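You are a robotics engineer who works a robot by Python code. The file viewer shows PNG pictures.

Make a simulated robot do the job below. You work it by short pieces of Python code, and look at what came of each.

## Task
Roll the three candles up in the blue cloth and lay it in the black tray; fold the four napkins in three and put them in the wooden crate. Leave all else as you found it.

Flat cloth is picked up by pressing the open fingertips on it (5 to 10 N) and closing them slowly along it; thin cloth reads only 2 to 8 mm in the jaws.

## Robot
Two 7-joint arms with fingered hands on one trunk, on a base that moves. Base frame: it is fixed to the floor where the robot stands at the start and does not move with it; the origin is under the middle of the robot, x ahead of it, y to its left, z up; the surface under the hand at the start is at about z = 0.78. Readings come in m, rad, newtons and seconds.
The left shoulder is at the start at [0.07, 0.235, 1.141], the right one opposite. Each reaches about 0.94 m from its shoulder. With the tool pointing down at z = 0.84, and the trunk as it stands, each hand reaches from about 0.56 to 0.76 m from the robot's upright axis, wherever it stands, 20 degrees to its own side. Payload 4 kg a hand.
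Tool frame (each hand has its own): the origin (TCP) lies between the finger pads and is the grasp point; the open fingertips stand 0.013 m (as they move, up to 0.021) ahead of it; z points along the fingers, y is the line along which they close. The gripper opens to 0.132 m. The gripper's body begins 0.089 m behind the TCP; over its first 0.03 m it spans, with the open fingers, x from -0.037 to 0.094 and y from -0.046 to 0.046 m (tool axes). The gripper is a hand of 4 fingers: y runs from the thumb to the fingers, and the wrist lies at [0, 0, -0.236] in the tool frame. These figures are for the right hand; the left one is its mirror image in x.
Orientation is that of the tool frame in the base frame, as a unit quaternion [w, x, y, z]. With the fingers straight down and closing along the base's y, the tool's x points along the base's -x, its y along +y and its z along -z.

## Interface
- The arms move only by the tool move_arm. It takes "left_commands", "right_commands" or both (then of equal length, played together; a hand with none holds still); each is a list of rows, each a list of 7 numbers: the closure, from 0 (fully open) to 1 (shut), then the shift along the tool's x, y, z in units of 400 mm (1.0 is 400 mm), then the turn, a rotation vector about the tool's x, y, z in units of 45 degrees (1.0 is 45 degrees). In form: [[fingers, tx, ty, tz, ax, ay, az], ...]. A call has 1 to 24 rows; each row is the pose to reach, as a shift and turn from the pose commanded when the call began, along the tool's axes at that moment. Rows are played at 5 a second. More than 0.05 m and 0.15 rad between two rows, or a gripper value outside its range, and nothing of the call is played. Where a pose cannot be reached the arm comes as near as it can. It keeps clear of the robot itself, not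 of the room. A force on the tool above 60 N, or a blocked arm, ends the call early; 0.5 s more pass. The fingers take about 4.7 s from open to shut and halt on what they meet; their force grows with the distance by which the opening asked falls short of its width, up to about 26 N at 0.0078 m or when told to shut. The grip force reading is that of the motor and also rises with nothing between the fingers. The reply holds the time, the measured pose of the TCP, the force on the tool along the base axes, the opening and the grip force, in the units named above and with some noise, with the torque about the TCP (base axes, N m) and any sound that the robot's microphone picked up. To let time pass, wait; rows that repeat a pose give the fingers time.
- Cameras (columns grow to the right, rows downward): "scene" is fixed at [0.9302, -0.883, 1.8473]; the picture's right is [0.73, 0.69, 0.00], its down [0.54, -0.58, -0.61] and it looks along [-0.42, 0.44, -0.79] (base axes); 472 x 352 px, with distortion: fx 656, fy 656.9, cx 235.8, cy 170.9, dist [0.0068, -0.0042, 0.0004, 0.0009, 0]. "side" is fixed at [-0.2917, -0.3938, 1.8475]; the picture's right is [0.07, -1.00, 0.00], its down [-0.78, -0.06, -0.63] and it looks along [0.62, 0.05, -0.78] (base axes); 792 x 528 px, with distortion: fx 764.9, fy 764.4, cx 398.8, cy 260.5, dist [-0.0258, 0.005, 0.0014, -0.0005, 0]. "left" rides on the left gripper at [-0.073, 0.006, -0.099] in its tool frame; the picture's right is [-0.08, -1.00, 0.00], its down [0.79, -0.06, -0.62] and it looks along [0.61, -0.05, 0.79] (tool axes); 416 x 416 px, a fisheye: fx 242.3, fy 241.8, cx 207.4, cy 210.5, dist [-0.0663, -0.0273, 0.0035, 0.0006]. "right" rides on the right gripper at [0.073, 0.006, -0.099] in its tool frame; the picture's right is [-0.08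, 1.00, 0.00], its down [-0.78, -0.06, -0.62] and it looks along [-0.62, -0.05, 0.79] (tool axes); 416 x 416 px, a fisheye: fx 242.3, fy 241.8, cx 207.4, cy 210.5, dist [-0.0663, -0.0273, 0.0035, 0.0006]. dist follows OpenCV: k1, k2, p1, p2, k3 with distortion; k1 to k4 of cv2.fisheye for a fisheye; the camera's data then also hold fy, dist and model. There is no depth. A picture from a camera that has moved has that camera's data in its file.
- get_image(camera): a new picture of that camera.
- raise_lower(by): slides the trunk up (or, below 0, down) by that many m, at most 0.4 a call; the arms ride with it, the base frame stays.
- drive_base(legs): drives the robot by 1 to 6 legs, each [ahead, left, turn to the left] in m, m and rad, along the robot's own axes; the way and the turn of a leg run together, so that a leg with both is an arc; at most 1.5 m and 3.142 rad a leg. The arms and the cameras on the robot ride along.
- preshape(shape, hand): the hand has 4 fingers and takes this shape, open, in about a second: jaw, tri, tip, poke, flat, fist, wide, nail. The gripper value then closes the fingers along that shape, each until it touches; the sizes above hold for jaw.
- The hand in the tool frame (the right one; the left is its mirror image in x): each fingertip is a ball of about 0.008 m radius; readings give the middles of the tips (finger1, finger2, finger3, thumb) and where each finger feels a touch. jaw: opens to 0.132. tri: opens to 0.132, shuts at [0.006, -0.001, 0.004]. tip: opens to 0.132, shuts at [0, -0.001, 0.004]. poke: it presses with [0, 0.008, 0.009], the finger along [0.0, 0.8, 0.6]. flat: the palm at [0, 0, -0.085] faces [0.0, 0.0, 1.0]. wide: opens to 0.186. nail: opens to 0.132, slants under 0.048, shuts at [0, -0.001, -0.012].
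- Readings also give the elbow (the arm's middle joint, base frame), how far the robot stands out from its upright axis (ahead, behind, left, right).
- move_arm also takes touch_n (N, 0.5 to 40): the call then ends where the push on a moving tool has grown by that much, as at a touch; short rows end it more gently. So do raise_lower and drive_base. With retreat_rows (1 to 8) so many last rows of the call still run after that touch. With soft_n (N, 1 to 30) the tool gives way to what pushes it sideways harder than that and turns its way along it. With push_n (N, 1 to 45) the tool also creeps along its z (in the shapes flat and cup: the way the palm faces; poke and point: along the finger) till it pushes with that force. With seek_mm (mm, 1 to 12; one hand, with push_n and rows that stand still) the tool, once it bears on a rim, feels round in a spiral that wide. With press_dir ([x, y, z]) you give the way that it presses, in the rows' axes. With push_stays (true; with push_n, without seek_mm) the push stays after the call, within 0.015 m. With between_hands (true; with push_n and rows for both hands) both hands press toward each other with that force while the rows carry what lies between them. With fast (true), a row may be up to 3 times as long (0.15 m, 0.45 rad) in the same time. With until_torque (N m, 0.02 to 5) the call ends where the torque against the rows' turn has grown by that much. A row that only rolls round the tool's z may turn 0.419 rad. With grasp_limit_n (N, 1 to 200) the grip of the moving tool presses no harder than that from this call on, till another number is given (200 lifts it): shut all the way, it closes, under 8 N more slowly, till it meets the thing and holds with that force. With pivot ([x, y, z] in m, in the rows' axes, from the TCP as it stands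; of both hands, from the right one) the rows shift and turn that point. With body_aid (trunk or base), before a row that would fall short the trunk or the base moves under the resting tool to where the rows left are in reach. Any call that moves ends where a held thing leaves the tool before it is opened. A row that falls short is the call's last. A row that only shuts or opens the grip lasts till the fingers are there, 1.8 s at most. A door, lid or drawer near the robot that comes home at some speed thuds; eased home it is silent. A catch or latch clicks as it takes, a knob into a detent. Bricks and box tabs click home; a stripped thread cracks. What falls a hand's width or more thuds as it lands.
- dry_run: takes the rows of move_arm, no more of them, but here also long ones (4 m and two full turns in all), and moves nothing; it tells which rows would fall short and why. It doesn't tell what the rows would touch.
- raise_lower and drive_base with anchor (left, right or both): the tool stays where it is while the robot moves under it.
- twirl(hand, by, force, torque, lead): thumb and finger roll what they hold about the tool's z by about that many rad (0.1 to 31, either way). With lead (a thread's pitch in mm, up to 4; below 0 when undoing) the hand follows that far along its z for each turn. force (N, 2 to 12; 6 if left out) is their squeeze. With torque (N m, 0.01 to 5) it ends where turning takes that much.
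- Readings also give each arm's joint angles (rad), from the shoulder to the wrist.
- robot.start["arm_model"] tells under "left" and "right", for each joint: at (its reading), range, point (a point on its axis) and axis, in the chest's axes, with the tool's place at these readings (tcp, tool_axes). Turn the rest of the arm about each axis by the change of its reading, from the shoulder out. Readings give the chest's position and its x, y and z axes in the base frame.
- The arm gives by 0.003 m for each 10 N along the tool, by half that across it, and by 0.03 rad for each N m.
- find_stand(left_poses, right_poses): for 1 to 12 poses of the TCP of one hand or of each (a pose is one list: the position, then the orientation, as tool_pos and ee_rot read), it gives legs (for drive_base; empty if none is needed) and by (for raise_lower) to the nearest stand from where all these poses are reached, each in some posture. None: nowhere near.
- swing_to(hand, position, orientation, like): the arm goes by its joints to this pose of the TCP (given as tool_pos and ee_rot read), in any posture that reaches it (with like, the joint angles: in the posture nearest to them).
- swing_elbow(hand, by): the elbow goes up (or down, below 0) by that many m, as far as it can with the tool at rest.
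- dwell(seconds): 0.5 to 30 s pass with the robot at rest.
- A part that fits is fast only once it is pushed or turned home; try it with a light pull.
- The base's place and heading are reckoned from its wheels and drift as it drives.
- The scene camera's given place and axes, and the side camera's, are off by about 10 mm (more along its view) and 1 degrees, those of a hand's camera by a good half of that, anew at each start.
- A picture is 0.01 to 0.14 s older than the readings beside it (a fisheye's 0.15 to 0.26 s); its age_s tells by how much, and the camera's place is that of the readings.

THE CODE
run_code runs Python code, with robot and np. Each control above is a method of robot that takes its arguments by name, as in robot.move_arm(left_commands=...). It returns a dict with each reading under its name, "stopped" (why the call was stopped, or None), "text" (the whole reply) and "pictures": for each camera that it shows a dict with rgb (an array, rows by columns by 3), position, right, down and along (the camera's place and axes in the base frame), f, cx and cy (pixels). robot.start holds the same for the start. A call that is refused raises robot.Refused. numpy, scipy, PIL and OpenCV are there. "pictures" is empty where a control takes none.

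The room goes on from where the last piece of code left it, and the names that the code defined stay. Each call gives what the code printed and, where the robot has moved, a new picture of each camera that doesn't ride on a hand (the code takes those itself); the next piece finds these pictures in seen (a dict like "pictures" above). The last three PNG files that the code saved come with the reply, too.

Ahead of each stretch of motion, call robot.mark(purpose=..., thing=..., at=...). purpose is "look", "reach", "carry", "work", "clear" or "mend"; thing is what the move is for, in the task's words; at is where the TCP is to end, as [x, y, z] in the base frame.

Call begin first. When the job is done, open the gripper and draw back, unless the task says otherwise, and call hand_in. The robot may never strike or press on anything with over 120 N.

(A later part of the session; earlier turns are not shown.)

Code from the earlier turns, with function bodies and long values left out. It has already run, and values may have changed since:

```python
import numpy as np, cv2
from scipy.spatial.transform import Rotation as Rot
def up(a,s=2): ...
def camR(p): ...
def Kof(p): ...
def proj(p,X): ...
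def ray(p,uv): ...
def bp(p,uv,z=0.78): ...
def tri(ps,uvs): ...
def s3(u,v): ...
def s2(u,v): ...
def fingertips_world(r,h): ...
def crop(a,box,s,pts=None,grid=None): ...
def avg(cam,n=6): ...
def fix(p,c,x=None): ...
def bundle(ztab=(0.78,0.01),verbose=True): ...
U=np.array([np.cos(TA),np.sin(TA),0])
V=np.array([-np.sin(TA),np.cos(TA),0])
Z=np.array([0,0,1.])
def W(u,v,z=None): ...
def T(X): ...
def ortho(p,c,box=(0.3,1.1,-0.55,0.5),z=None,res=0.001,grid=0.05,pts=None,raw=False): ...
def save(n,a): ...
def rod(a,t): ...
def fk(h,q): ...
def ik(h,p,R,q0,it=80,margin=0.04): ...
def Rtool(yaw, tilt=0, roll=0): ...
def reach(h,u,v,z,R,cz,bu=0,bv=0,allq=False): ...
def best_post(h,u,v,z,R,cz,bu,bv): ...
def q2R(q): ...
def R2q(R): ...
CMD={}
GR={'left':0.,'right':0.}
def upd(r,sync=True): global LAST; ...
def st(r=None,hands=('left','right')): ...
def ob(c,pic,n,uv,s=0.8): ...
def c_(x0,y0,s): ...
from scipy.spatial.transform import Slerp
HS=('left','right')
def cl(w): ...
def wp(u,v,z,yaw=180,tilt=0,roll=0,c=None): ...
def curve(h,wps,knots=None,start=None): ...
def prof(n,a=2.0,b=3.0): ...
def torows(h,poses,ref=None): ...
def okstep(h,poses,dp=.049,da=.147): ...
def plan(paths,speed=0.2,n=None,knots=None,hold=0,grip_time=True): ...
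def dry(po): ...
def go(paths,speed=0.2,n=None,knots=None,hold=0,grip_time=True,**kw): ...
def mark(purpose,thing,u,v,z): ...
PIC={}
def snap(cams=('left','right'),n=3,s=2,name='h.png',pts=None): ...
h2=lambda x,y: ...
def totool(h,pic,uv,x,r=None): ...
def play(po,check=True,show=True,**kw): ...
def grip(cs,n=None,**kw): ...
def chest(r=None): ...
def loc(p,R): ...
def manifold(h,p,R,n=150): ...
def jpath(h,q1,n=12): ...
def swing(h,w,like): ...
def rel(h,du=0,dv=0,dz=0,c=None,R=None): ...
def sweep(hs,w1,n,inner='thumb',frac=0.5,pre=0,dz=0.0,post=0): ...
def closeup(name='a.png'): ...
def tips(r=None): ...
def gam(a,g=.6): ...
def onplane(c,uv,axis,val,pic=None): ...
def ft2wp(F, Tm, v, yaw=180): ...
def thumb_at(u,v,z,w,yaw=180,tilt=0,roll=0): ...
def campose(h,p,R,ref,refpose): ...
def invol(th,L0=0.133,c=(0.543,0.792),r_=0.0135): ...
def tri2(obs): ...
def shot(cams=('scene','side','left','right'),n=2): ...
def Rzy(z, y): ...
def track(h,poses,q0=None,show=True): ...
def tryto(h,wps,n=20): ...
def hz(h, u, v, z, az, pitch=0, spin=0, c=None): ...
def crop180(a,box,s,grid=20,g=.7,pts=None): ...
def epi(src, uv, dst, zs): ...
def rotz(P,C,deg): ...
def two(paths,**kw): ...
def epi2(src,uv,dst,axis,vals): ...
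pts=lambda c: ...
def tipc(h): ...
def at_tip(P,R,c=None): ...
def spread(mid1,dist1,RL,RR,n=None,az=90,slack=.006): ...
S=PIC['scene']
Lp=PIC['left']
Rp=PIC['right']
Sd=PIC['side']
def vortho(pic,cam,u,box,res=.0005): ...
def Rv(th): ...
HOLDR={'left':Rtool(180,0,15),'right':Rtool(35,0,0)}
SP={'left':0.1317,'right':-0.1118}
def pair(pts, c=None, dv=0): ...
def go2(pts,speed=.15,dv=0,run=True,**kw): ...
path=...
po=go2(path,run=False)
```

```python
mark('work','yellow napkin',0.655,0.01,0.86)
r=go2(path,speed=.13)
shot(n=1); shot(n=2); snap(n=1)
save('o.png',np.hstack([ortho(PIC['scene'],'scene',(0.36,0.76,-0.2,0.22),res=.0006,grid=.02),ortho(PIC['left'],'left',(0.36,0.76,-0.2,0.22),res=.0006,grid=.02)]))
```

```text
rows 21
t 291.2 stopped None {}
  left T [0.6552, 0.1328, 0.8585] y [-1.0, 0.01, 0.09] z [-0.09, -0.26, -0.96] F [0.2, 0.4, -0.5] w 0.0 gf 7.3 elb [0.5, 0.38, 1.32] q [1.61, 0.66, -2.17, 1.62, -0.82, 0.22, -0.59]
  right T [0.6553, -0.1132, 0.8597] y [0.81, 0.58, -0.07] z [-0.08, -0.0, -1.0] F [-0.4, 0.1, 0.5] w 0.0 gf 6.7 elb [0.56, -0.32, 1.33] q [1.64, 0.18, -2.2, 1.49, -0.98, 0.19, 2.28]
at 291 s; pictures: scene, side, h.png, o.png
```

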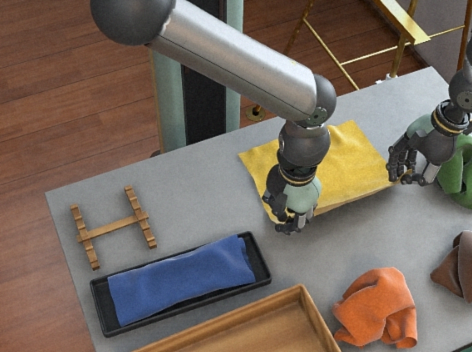

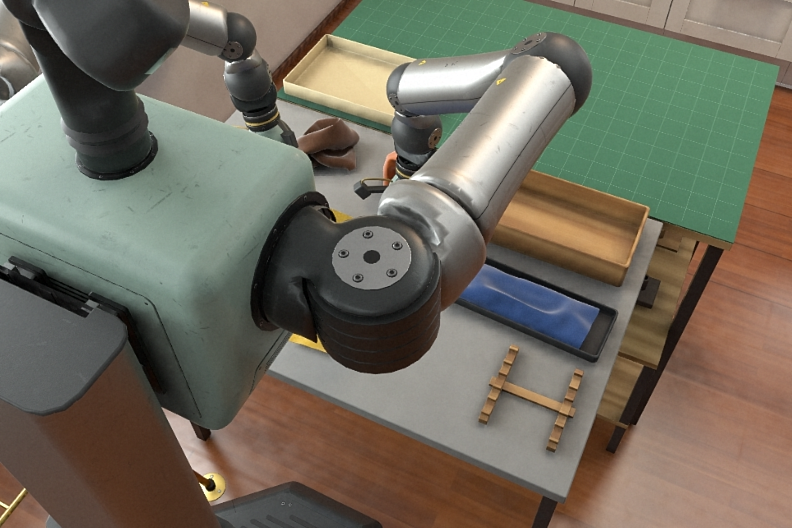

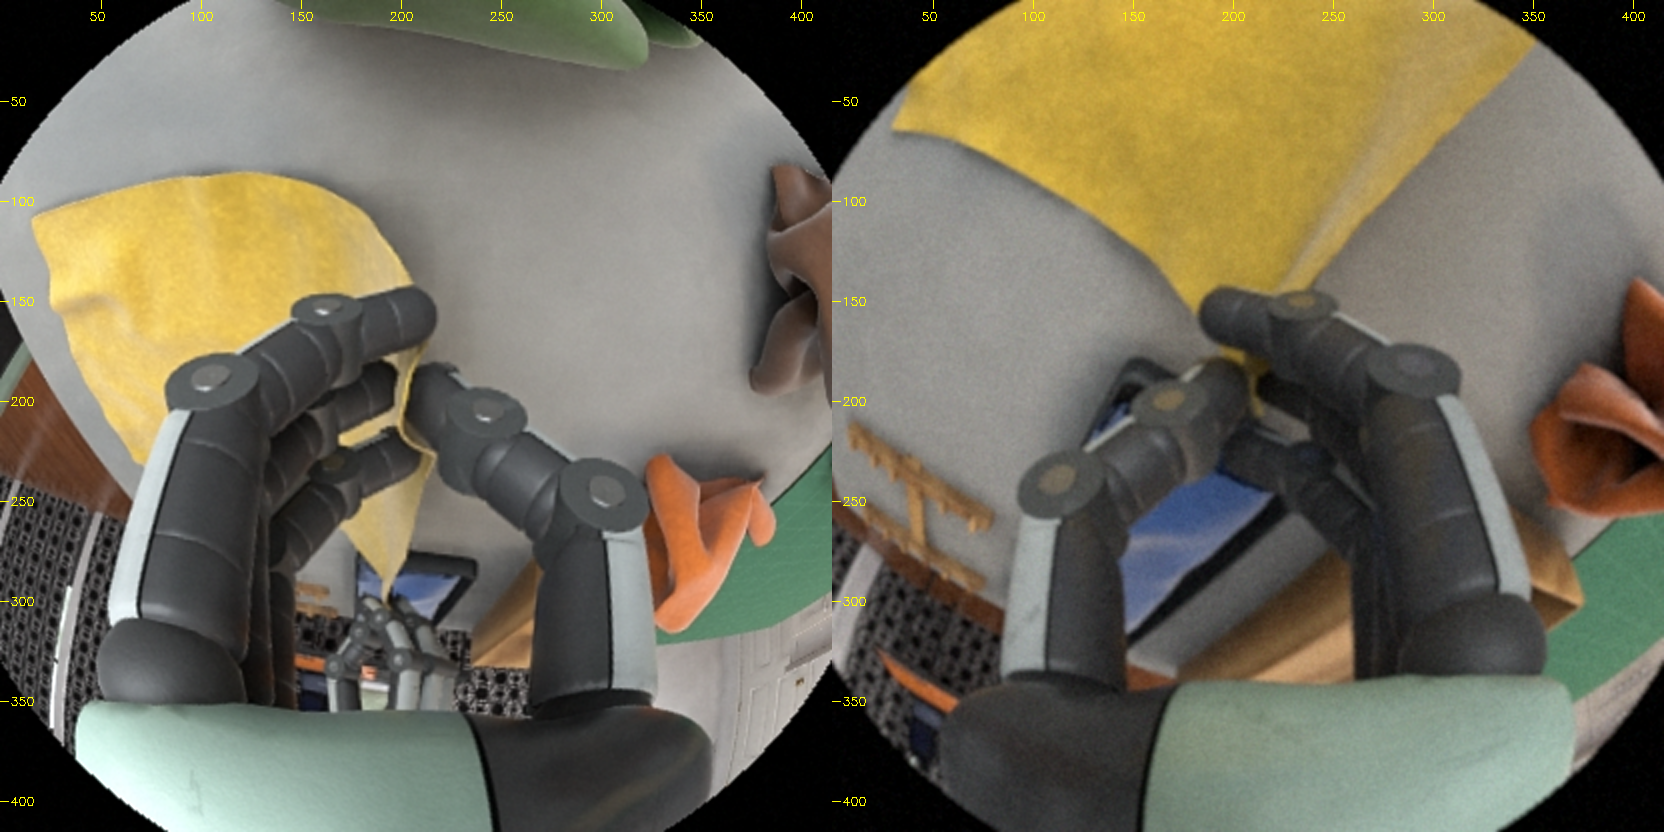

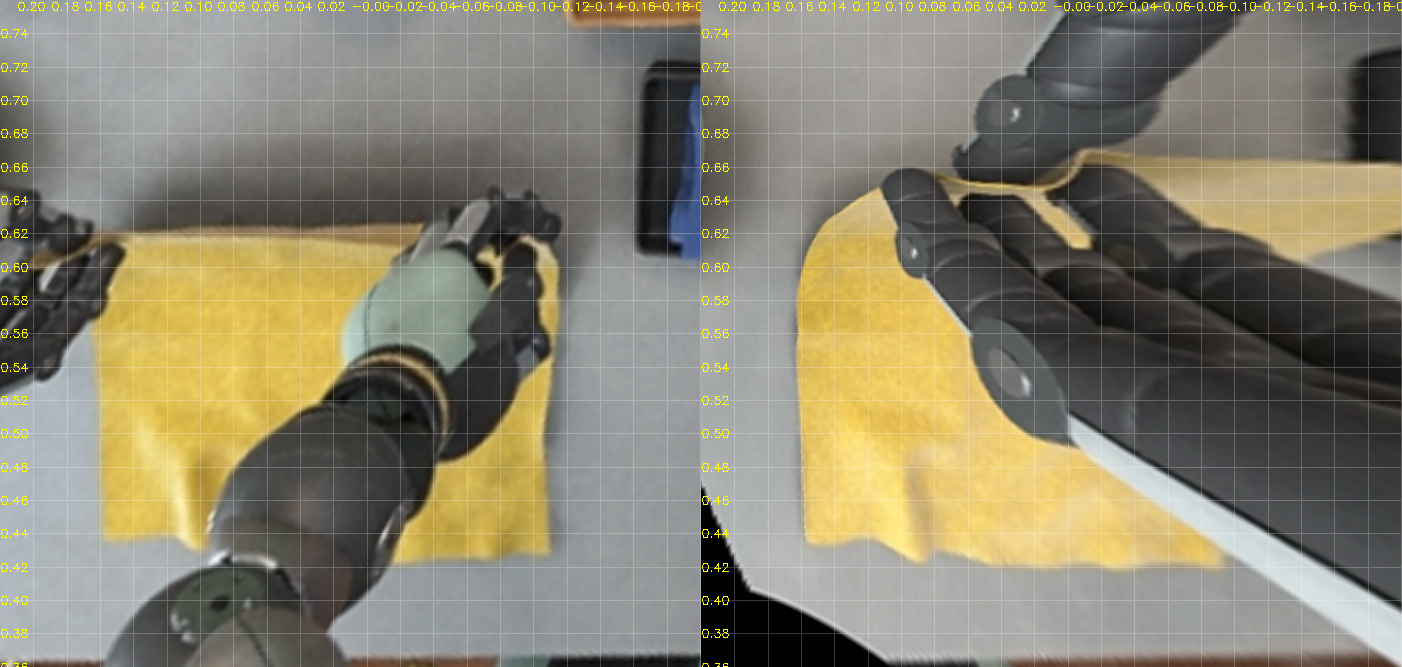

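```python
mark('work','yellow napkin',0.536,0.02,0.81)
SP={'left':0.1317+.008,'right':-0.1118+.008}
HOLDR={'left':Rtool(180,0,12),'right':Rtool(30,0,0)}
path=[(0.63,0.866,5),(0.585,0.855,18),(0.55,0.828,27),(0.536,0.806,30)]
go2(path,run=False)
r=go2(path,speed=.08)
shot(n=1); shot(n=2); snap(n=1)
save('o.png',np.hstack([ortho(PIC['scene'],'scene',(0.36,0.76,-0.2,0.22),res=.0006,grid=.02),ortho(PIC['left'],'left',(0.36,0.76,-0.2,0.22),res=.0006,grid=.02)]))
```

```text
8 True
left err 0.0001 margin 0.15 q [ 1.29  0.97 -2.41  2.2   0.1  -0.86 -1.22] elb [0.41 0.46 1.24]
right err 0.0003 margin 0.04 q [ 1.22  0.2  -2.09  2.   -1.36 -1.06  2.96] elb [ 0.53 -0.33  1.19]
rows 11
t 293.9 stopped None {}
  left T [0.5335, 0.1413, 0.8077] y [-0.87, 0.0, -0.5] z [0.49, -0.21, -0.85] F [-0.5, 1.0, -0.6] w 0.0 gf 7.2 elb [0.37, 0.48, 1.22] q [1.08, 1.06, -2.16, 2.19, 0.04, -0.85, -1.33]
  right T [0.5331, -0.1048, 0.8087] y [0.75, 0.5, 0.44] z [0.5, 0.0, -0.86] F [1.2, 0.4, 0.7] w 0.0 gf 7.0 elb [0.54, -0.31, 1.21] q [1.28, 0.15, -2.18, 2.0, -1.3, -1.03, 3.01]
at 294 s; pictures: scene, side, h.png, o.png
```

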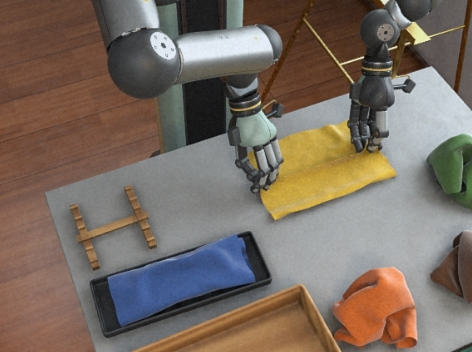

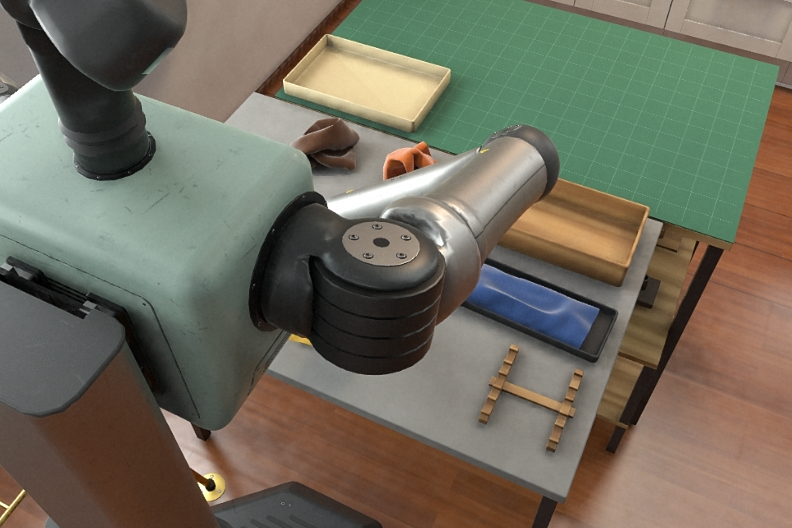

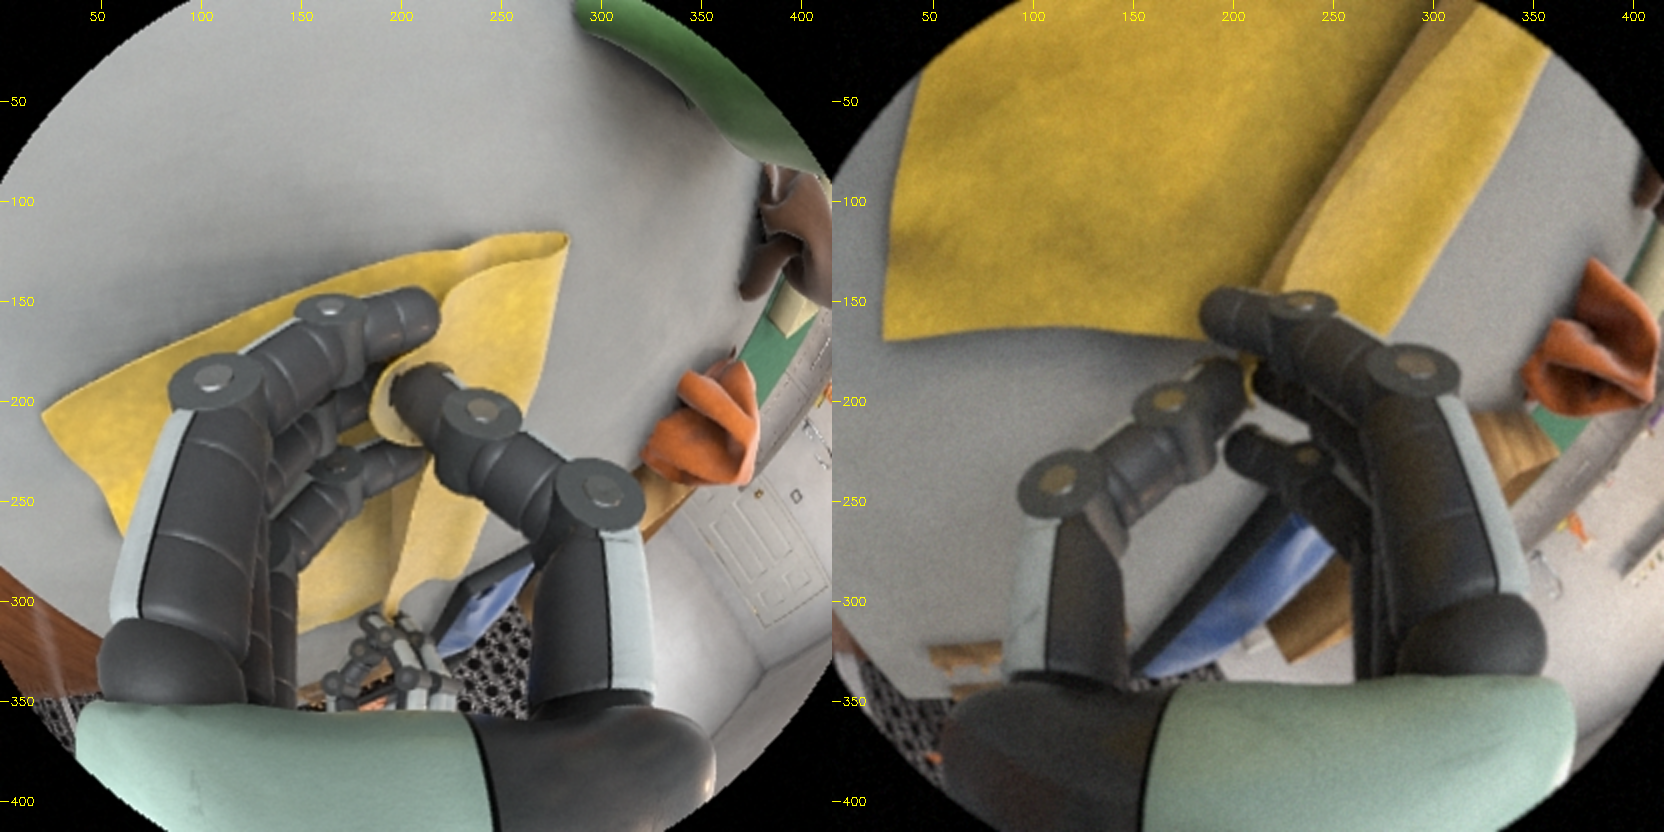

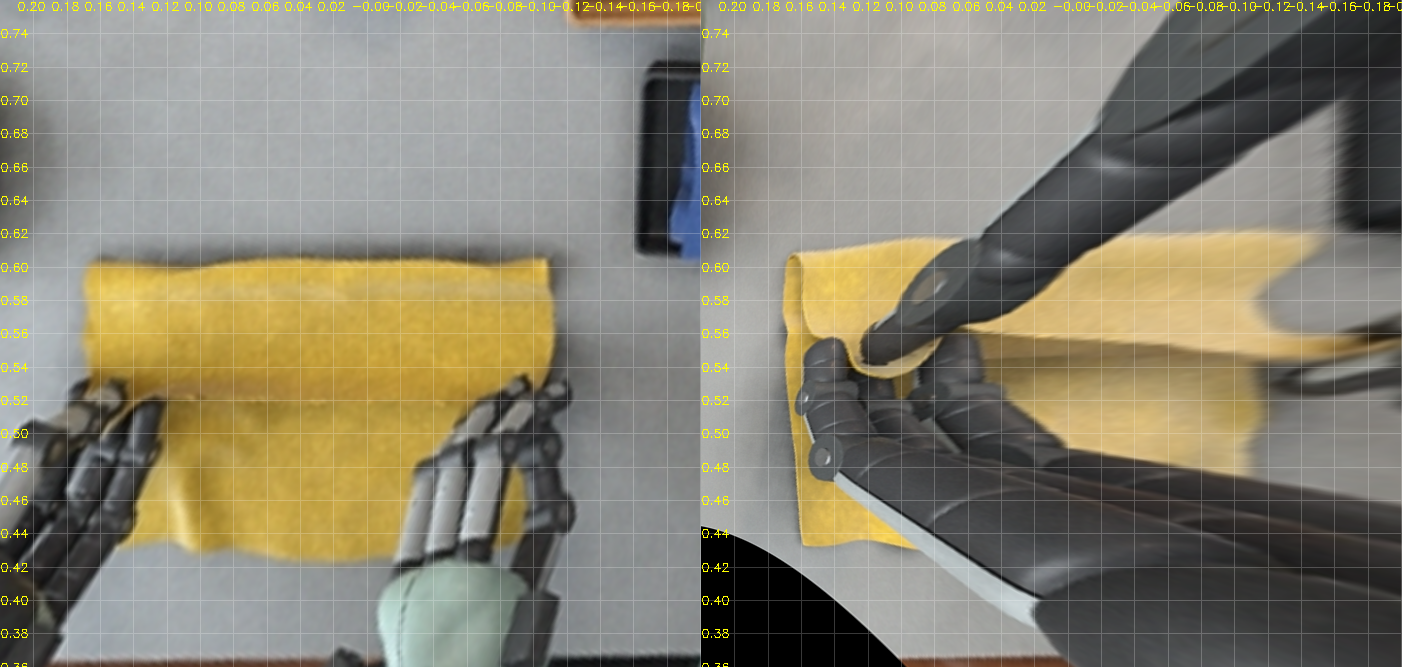

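```python
mark('reach','yellow napkin',0.445,0.02,0.80)
po=plan(pair([(0.531,0.805,29,cl(.012)),(0.515,0.807,25,cl(.026))]),n=5)
r=play(po,show=False)
PL=thumb_at(0.447,0.148,0.812,.0455,270,-1.5); PR=thumb_at(0.442,-0.098,0.812,.0455,90,-1.5)
P_={'left':[wp(0.485,0.14,0.83,200,12,6,c=cl(.04)),PL],'right':[(W(0.485,-0.10,0.83),Rv(12)@Rtool(45),cl(.04)),PR]}
po=two(P_,speed=.2)
r=play(po)
shot(n=1); shot(n=2); snap(n=1)
save('o.png',np.hstack([ortho(PIC[c],c,(0.38,0.66,-0.16,0.22),res=.0006,grid=.02) for c in ('scene','left','right')]))
```

```text
rows 17 True
left err 0.0003 margin 0.18 q [ 1.13  0.74 -1.82  2.18 -1.26 -0.58  1.38] elb [0.46 0.4  1.2 ]
right err 0.0003 margin 0.06 q [ 1.37  0.15 -2.09  2.01 -1.11 -0.41  1.8 ] elb [ 0.55 -0.31  1.25]
rows 17
t 299.4 stopped None {}
  left T [0.4466, 0.1155, 0.8134] y [-0.0, -1.0, 0.03] z [-0.0, -0.03, -1.0] F [-0.1, -0.3, 0.1] w 0.0437 gf 0.1 elb [0.46, 0.4, 1.2] q [1.12, 0.74, -1.83, 2.18, -1.25, -0.59, 1.37]
  right T [0.442, -0.0662, 0.8141] y [0.0, 1.0, 0.02] z [0.01, 0.02, -1.0] F [-0.2, -0.2, 0.1] w 0.0446 gf 0.1 elb [0.55, -0.31, 1.25] q [1.38, 0.14, -2.1, 2.01, -1.11, -0.42, 1.83]
at 299 s; pictures: scene, side, h.png, o.png
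```

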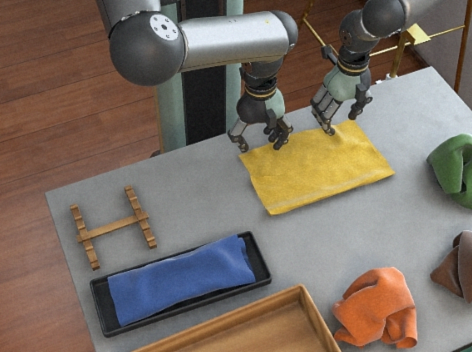

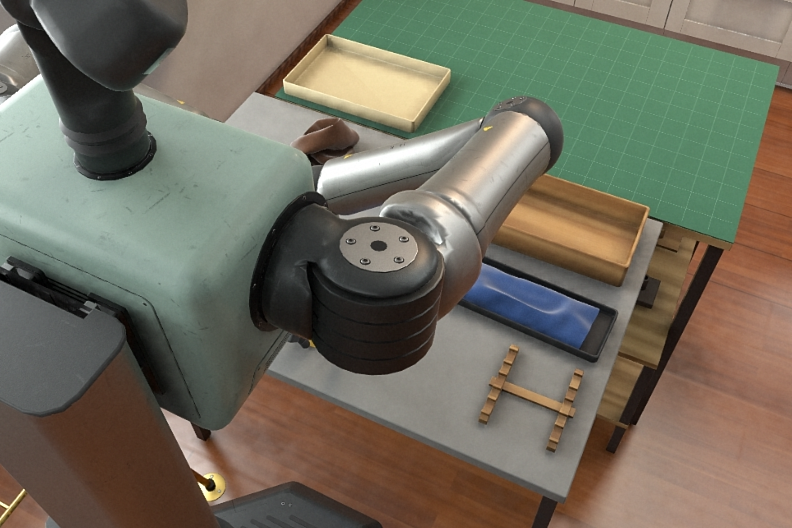

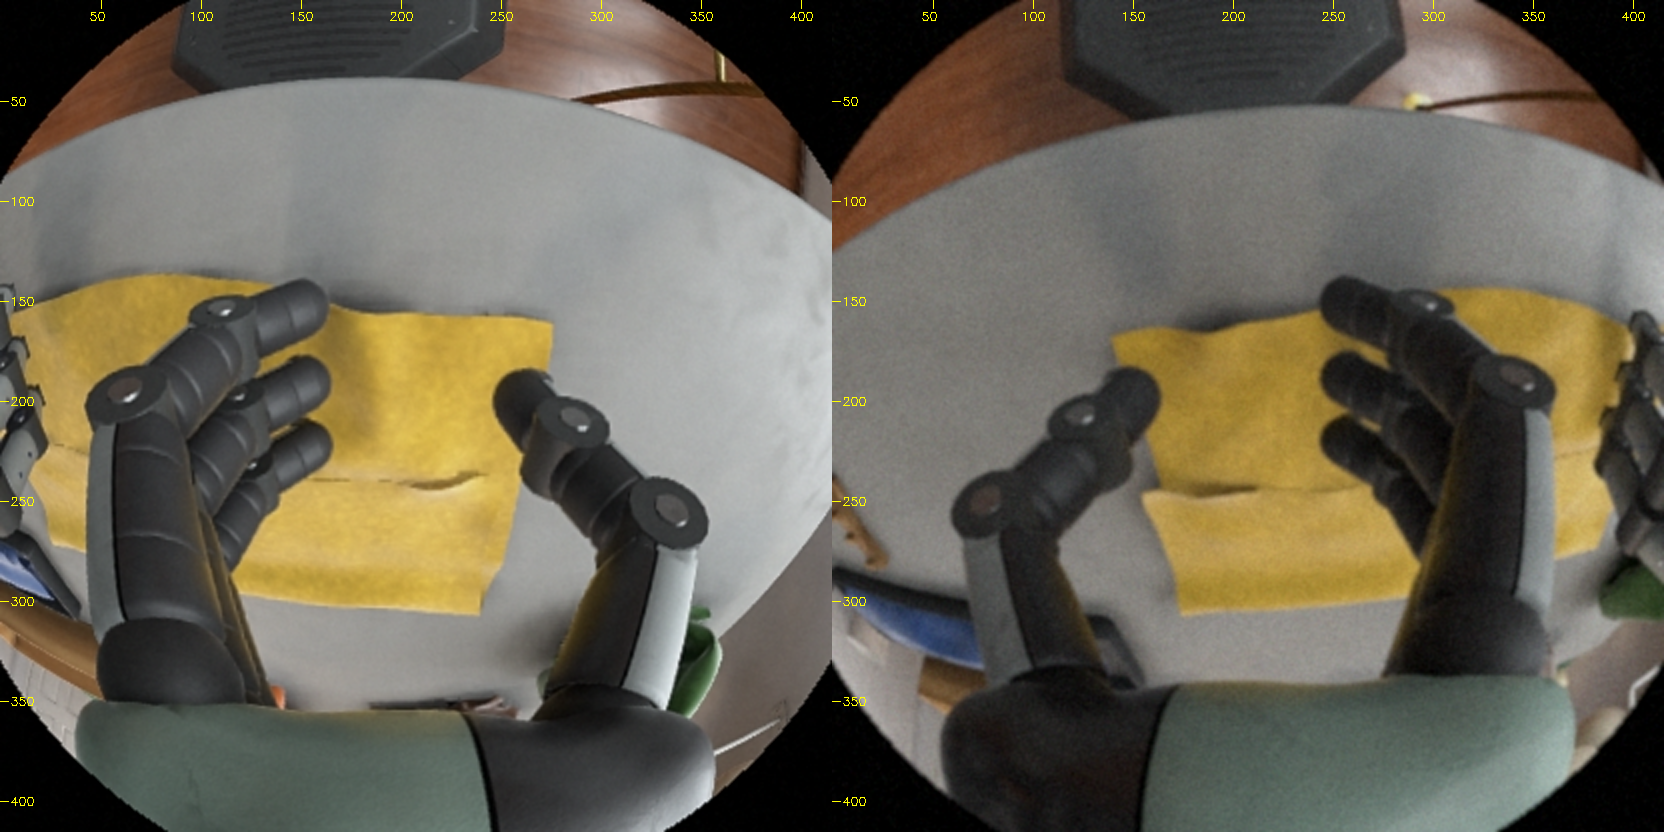

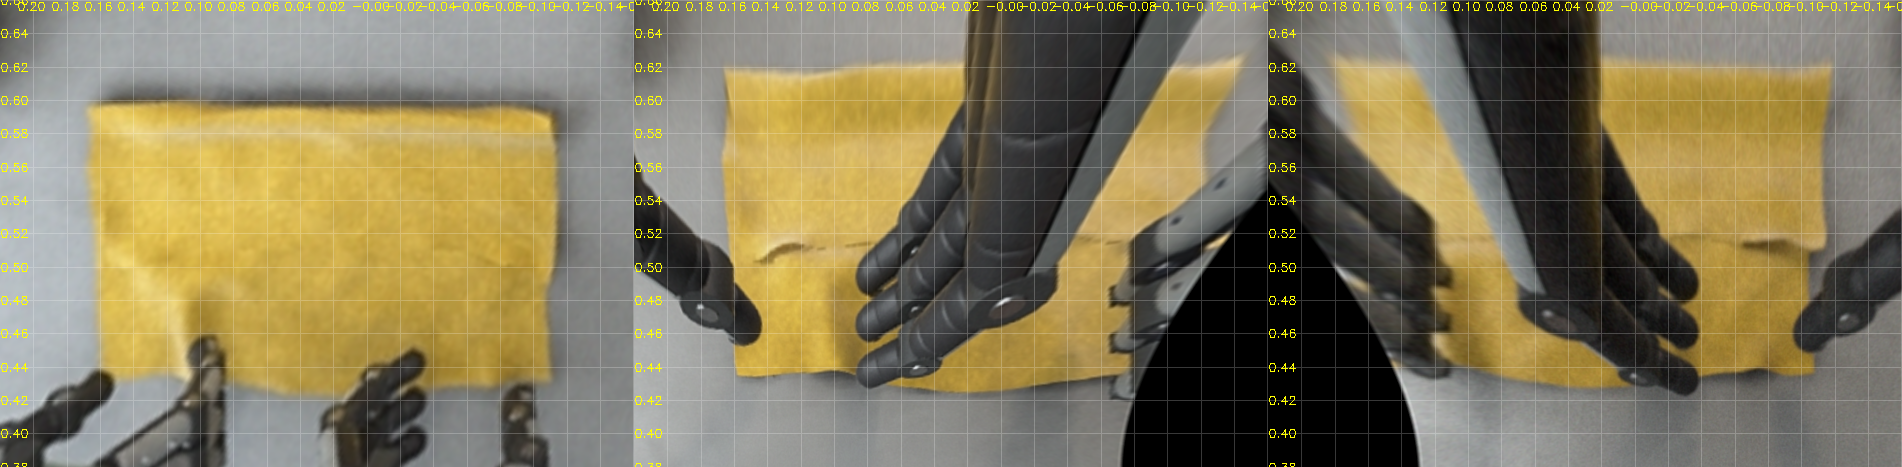

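```python
mark('reach','yellow napkin',0.447,0.02,0.795)
r=go({'left':[thumb_at(0.447,0.149,0.7955,.0455,270,-1.5)],'right':[thumb_at(0.448,-0.097,0.7955,.0455,90,-1.5)]},n=4,show=False)
def pinch(hs,inner='finger',frac=.5,F=8):
    r=play({h:[rel(h,dz=-.003)]*4 for h in hs},push_n=F,check=False,show=False); st(r,hs)
    r=play(sweep(hs,0.016,11,inner=inner,frac=frac,dz=.001),push_n=F,grasp_limit_n=8,check=False,show=False); st(r,hs)
    if r['stopped']:
        for h in hs: GR[h]=cl(max(r[h+'_grip_width'],.016))
    r=play(sweep(hs,0.0,5,inner=inner,frac=frac/2,dz=.0005,post=2),push_n=5,grasp_limit_n=7,check=False,show=False); st(r,hs)
    return r
r=pinch(('left','right'))
shot(n=1); snap(n=2)
```

```text
t 301.7 stopped None {}
  left T [0.4472, 0.1166, 0.7948] y [-0.01, -1.0, 0.02] z [-0.0, -0.02, -1.0] F [-0.6, 0.9, 8.7] w 0.045 gf 0.0 elb [0.45, 0.4, 1.19] q [1.09, 0.74, -1.84, 2.13, -1.21, -0.61, 1.31]
  right T [0.4477, -0.066, 0.7946] y [0.0, 1.0, 0.02] z [0.01, 0.02, -1.0] F [-0.7, 0.5, 9.4] w 0.045 gf 0.1 elb [0.55, -0.31, 1.23] q [1.34, 0.13, -2.12, 1.94, -1.09, -0.43, 1.77]
t 304.4 stopped None {'left_touch': [[-0.024, 0.0106, 0.0132], None, None, None], 'right_touch': [[0.0247, 0.0096, 0.0133], None, None, None]}
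  left T [0.4473, 0.1003, 0.7929] y [-0.0, -1.0, 0.03] z [0.0, -0.03, -1.0] F [-1.0, -1.2, 6.8] w 0.0149 gf 3.5 elb [0.46, 0.39, 1.18] q [1.08, 0.7, -1.83, 2.11, -1.21, -0.62, 1.34]
  right T [0.4478, -0.0493, 0.7927] y [0.0, 1.0, 0.03] z [0.01, 0.03, -1.0] F [-0.0, 1.9, 9.7] w 0.0155 gf 3.8 elb [0.55, -0.3, 1.23] q [1.33, 0.11, -2.1, 1.91, -1.08, -0.42, 1.76]
t 306.3 stopped None {}
  left T [0.4473, 0.097, 0.7934] y [-0.01, -1.0, 0.03] z [-0.0, -0.03, -1.0] F [-0.7, -0.7, 7.5] w 0.0062 gf 7.3 elb [0.46, 0.38, 1.18] q [1.08, 0.68, -1.83, 2.11, -1.22, -0.62, 1.35]
  right T [0.4481, -0.0461, 0.794] y [0.0, 1.0, 0.03] z [0.0, 0.03, -1.0] F [-0.7, 0.6, 5.8] w 0.0037 gf 6.6 elb [0.55, -0.29, 1.23] q [1.33, 0.1, -2.1, 1.9, -1.09, -0.42, 1.77]
at 306 s; pictures: scene, side, h.png
```

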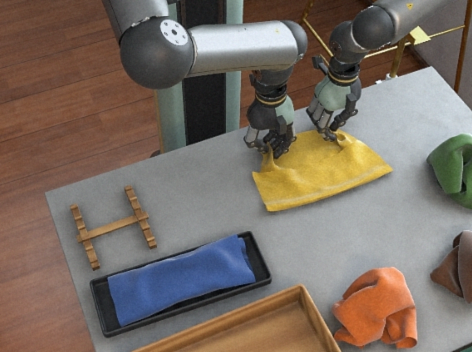

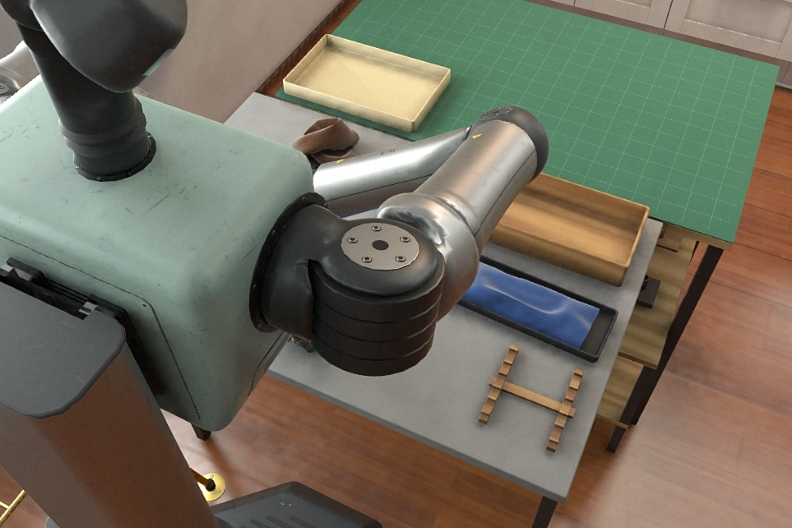

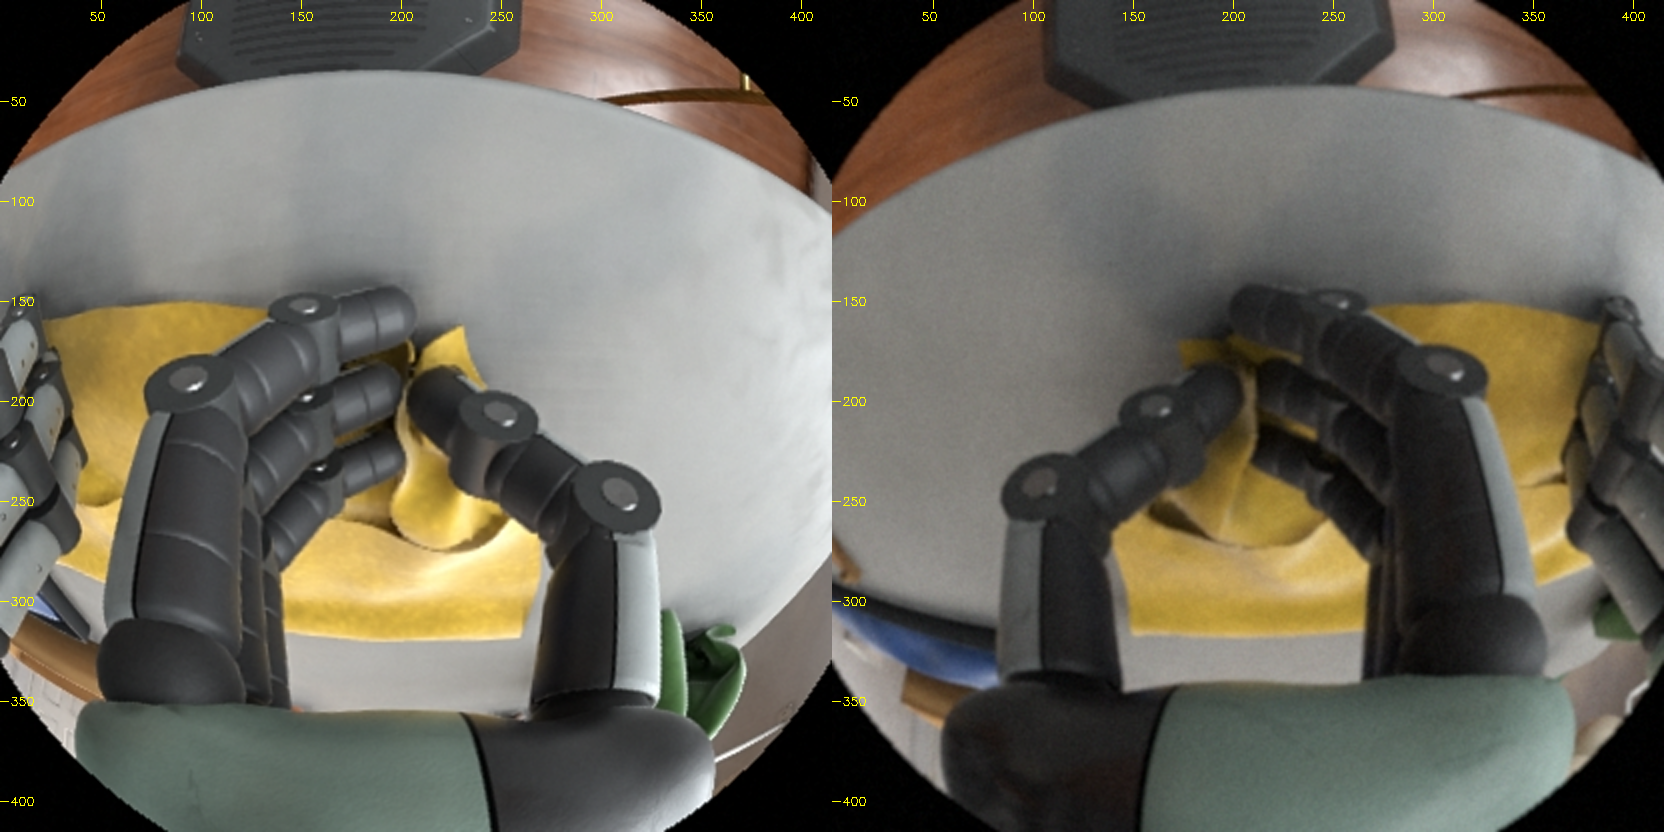

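```python
mark('work','yellow napkin',0.578,0.025,0.815)
SP={'left':0.098,'right':-0.047}
HOLDR={'left':Rtool(270,-4),'right':Rtool(90,-4)}
path=[(0.451,0.810,0),(0.468,0.834,-5),(0.495,0.848,-12),(0.53,0.848,-18),(0.56,0.834,-23),(0.578,0.815,-25)]
go2(path,run=False)
r=go2(path,speed=.07)
shot(n=1); snap(n=2)
save('o.png',np.hstack([ortho(PIC[c],c,(0.42,0.68,-0.16,0.22),res=.0006,grid=.02) for c in ('scene','left','right')]))
```

```text
8 True
left err 0.0003 margin 0.05 q [ 1.25  0.41 -1.76  1.28 -1.41  0.19  0.87] elb [0.52 0.3  1.22]
right err 0.0001 margin 0.32 q [ 1.39  0.02 -2.07  1.14 -1.15  0.47  1.16] elb [ 0.55 -0.26  1.25]
rows 15
t 309.8 stopped None {}
  left T [0.5797, 0.099, 0.8172] y [0.03, -1.0, 0.06] z [-0.42, -0.07, -0.91] F [-0.3, -0.0, 0.3] w 0.0047 gf 7.3 elb [0.54, 0.3, 1.25] q [1.39, 0.4, -2.01, 1.37, -1.22, 0.32, 0.98]
  right T [0.5803, -0.047, 0.8169] y [0.03, 1.0, 0.06] z [-0.42, 0.06, -0.91] F [-1.0, -0.2, -0.1] w 0.0022 gf 7.1 elb [0.55, -0.27, 1.25] q [1.39, 0.02, -2.06, 1.15, -1.16, 0.44, 1.17]
at 310 s; pictures: scene, side, h.png, o.png
```

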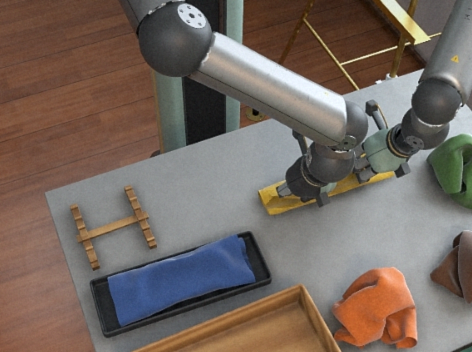

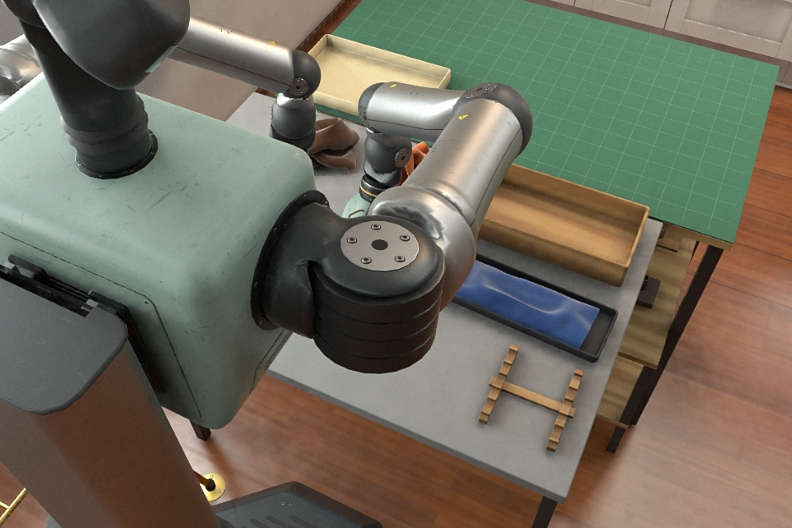

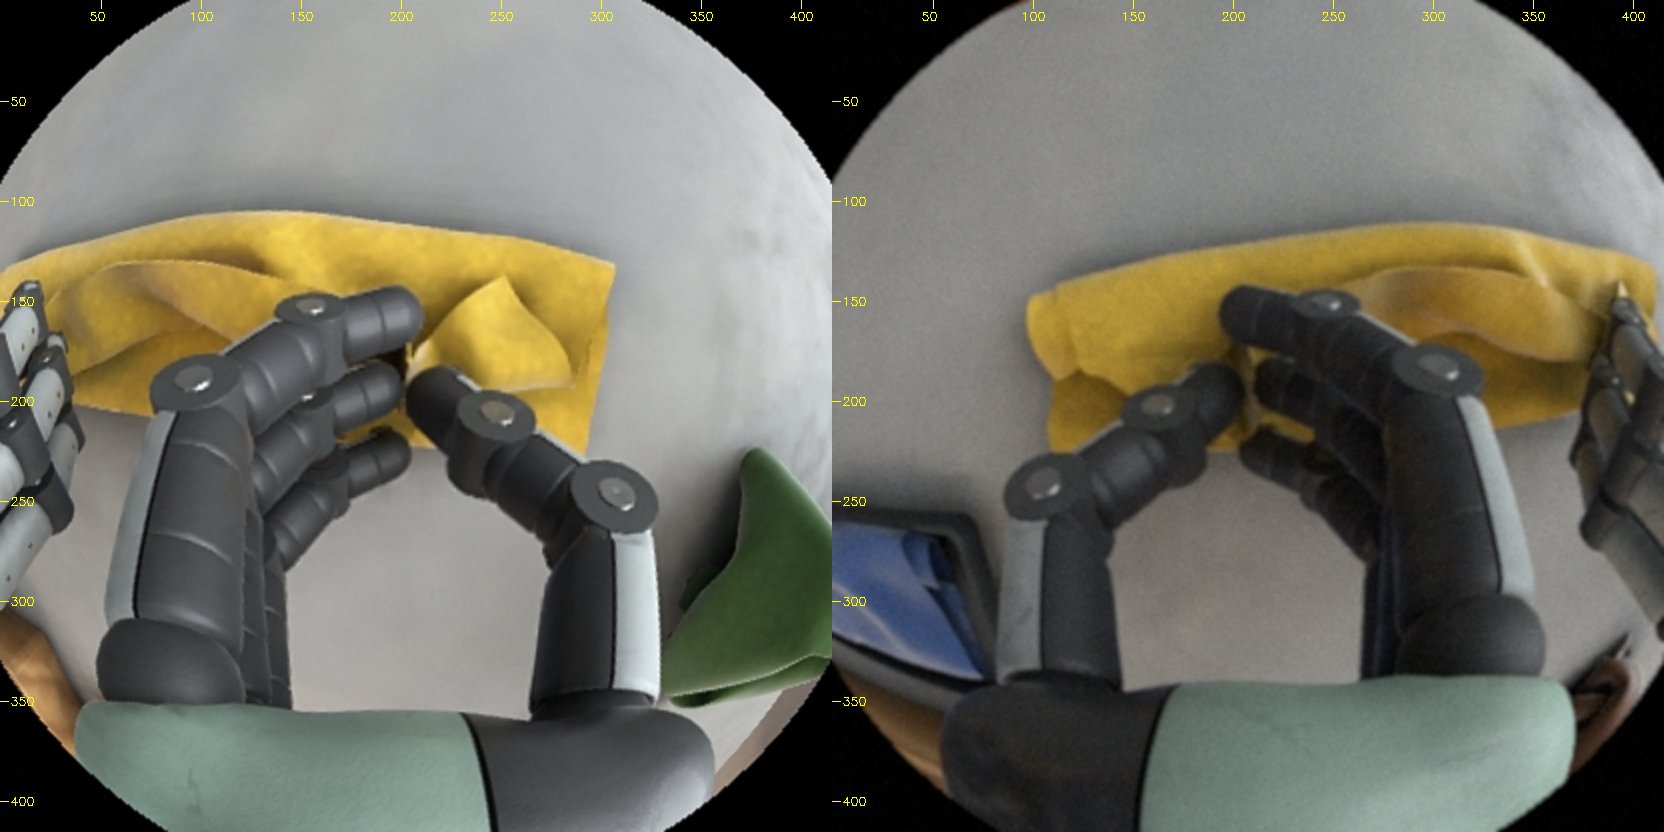

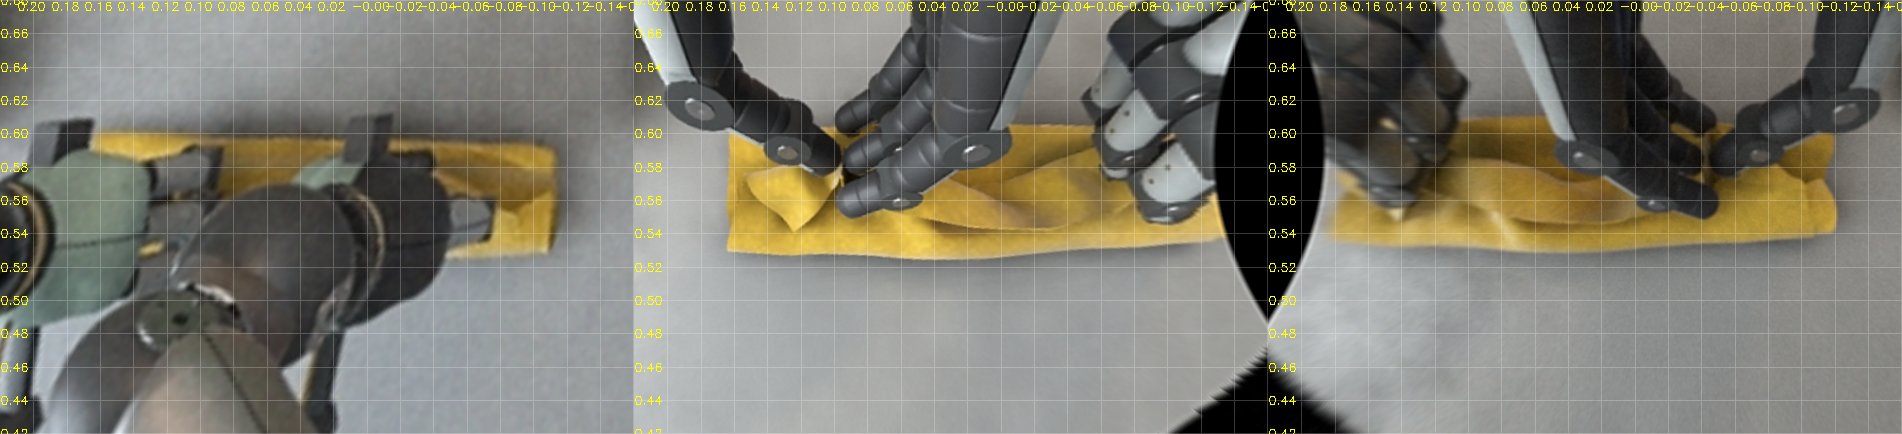

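```python
mark('clear','yellow napkin',0.62,0.025,0.84)
po={}
for h,s in (('left',1),('right',-1)):
    po[h]=[rel(h,du=a,dv=s*b,dz=z,c=cl(w)) for a,b,z,w in [(.003,.001,.002,.008),(.008,.004,.004,.014),(.015,.009,.006,.020),(.023,.014,.009,.026),(.031,.019,.014,.032),(.038,.023,.021,.038),(.043,.026,.028,.044),(.045,.027,.033,.0455)]]
r=play(po)
shot(n=1); snap(n=2)
save('o.png',np.hstack([ortho(PIC[c],c,(0.46,0.68,-0.16,0.22),z=.788,res=.0006,grid=.02) for c in ('scene','left','right')]))
```

```text
rows 8
t 312.6 stopped None {}
  left T [0.6243, 0.1267, 0.85] y [0.03, -1.0, 0.06] z [-0.41, -0.07, -0.91] F [0.4, -0.4, 0.3] w 0.045 gf 0.0 elb [0.54, 0.29, 1.28] q [1.46, 0.39, -2.03, 1.24, -1.29, 0.43, 0.85]
  right T [0.6249, -0.0736, 0.8504] y [0.03, 1.0, 0.06] z [-0.42, 0.06, -0.91] F [-1.4, -0.2, 0.1] w 0.0456 gf 0.1 elb [0.56, -0.27, 1.27] q [1.46, 0.03, -2.08, 1.05, -1.22, 0.55, 1.05]
at 313 s; pictures: scene, side, h.png, o.png
```

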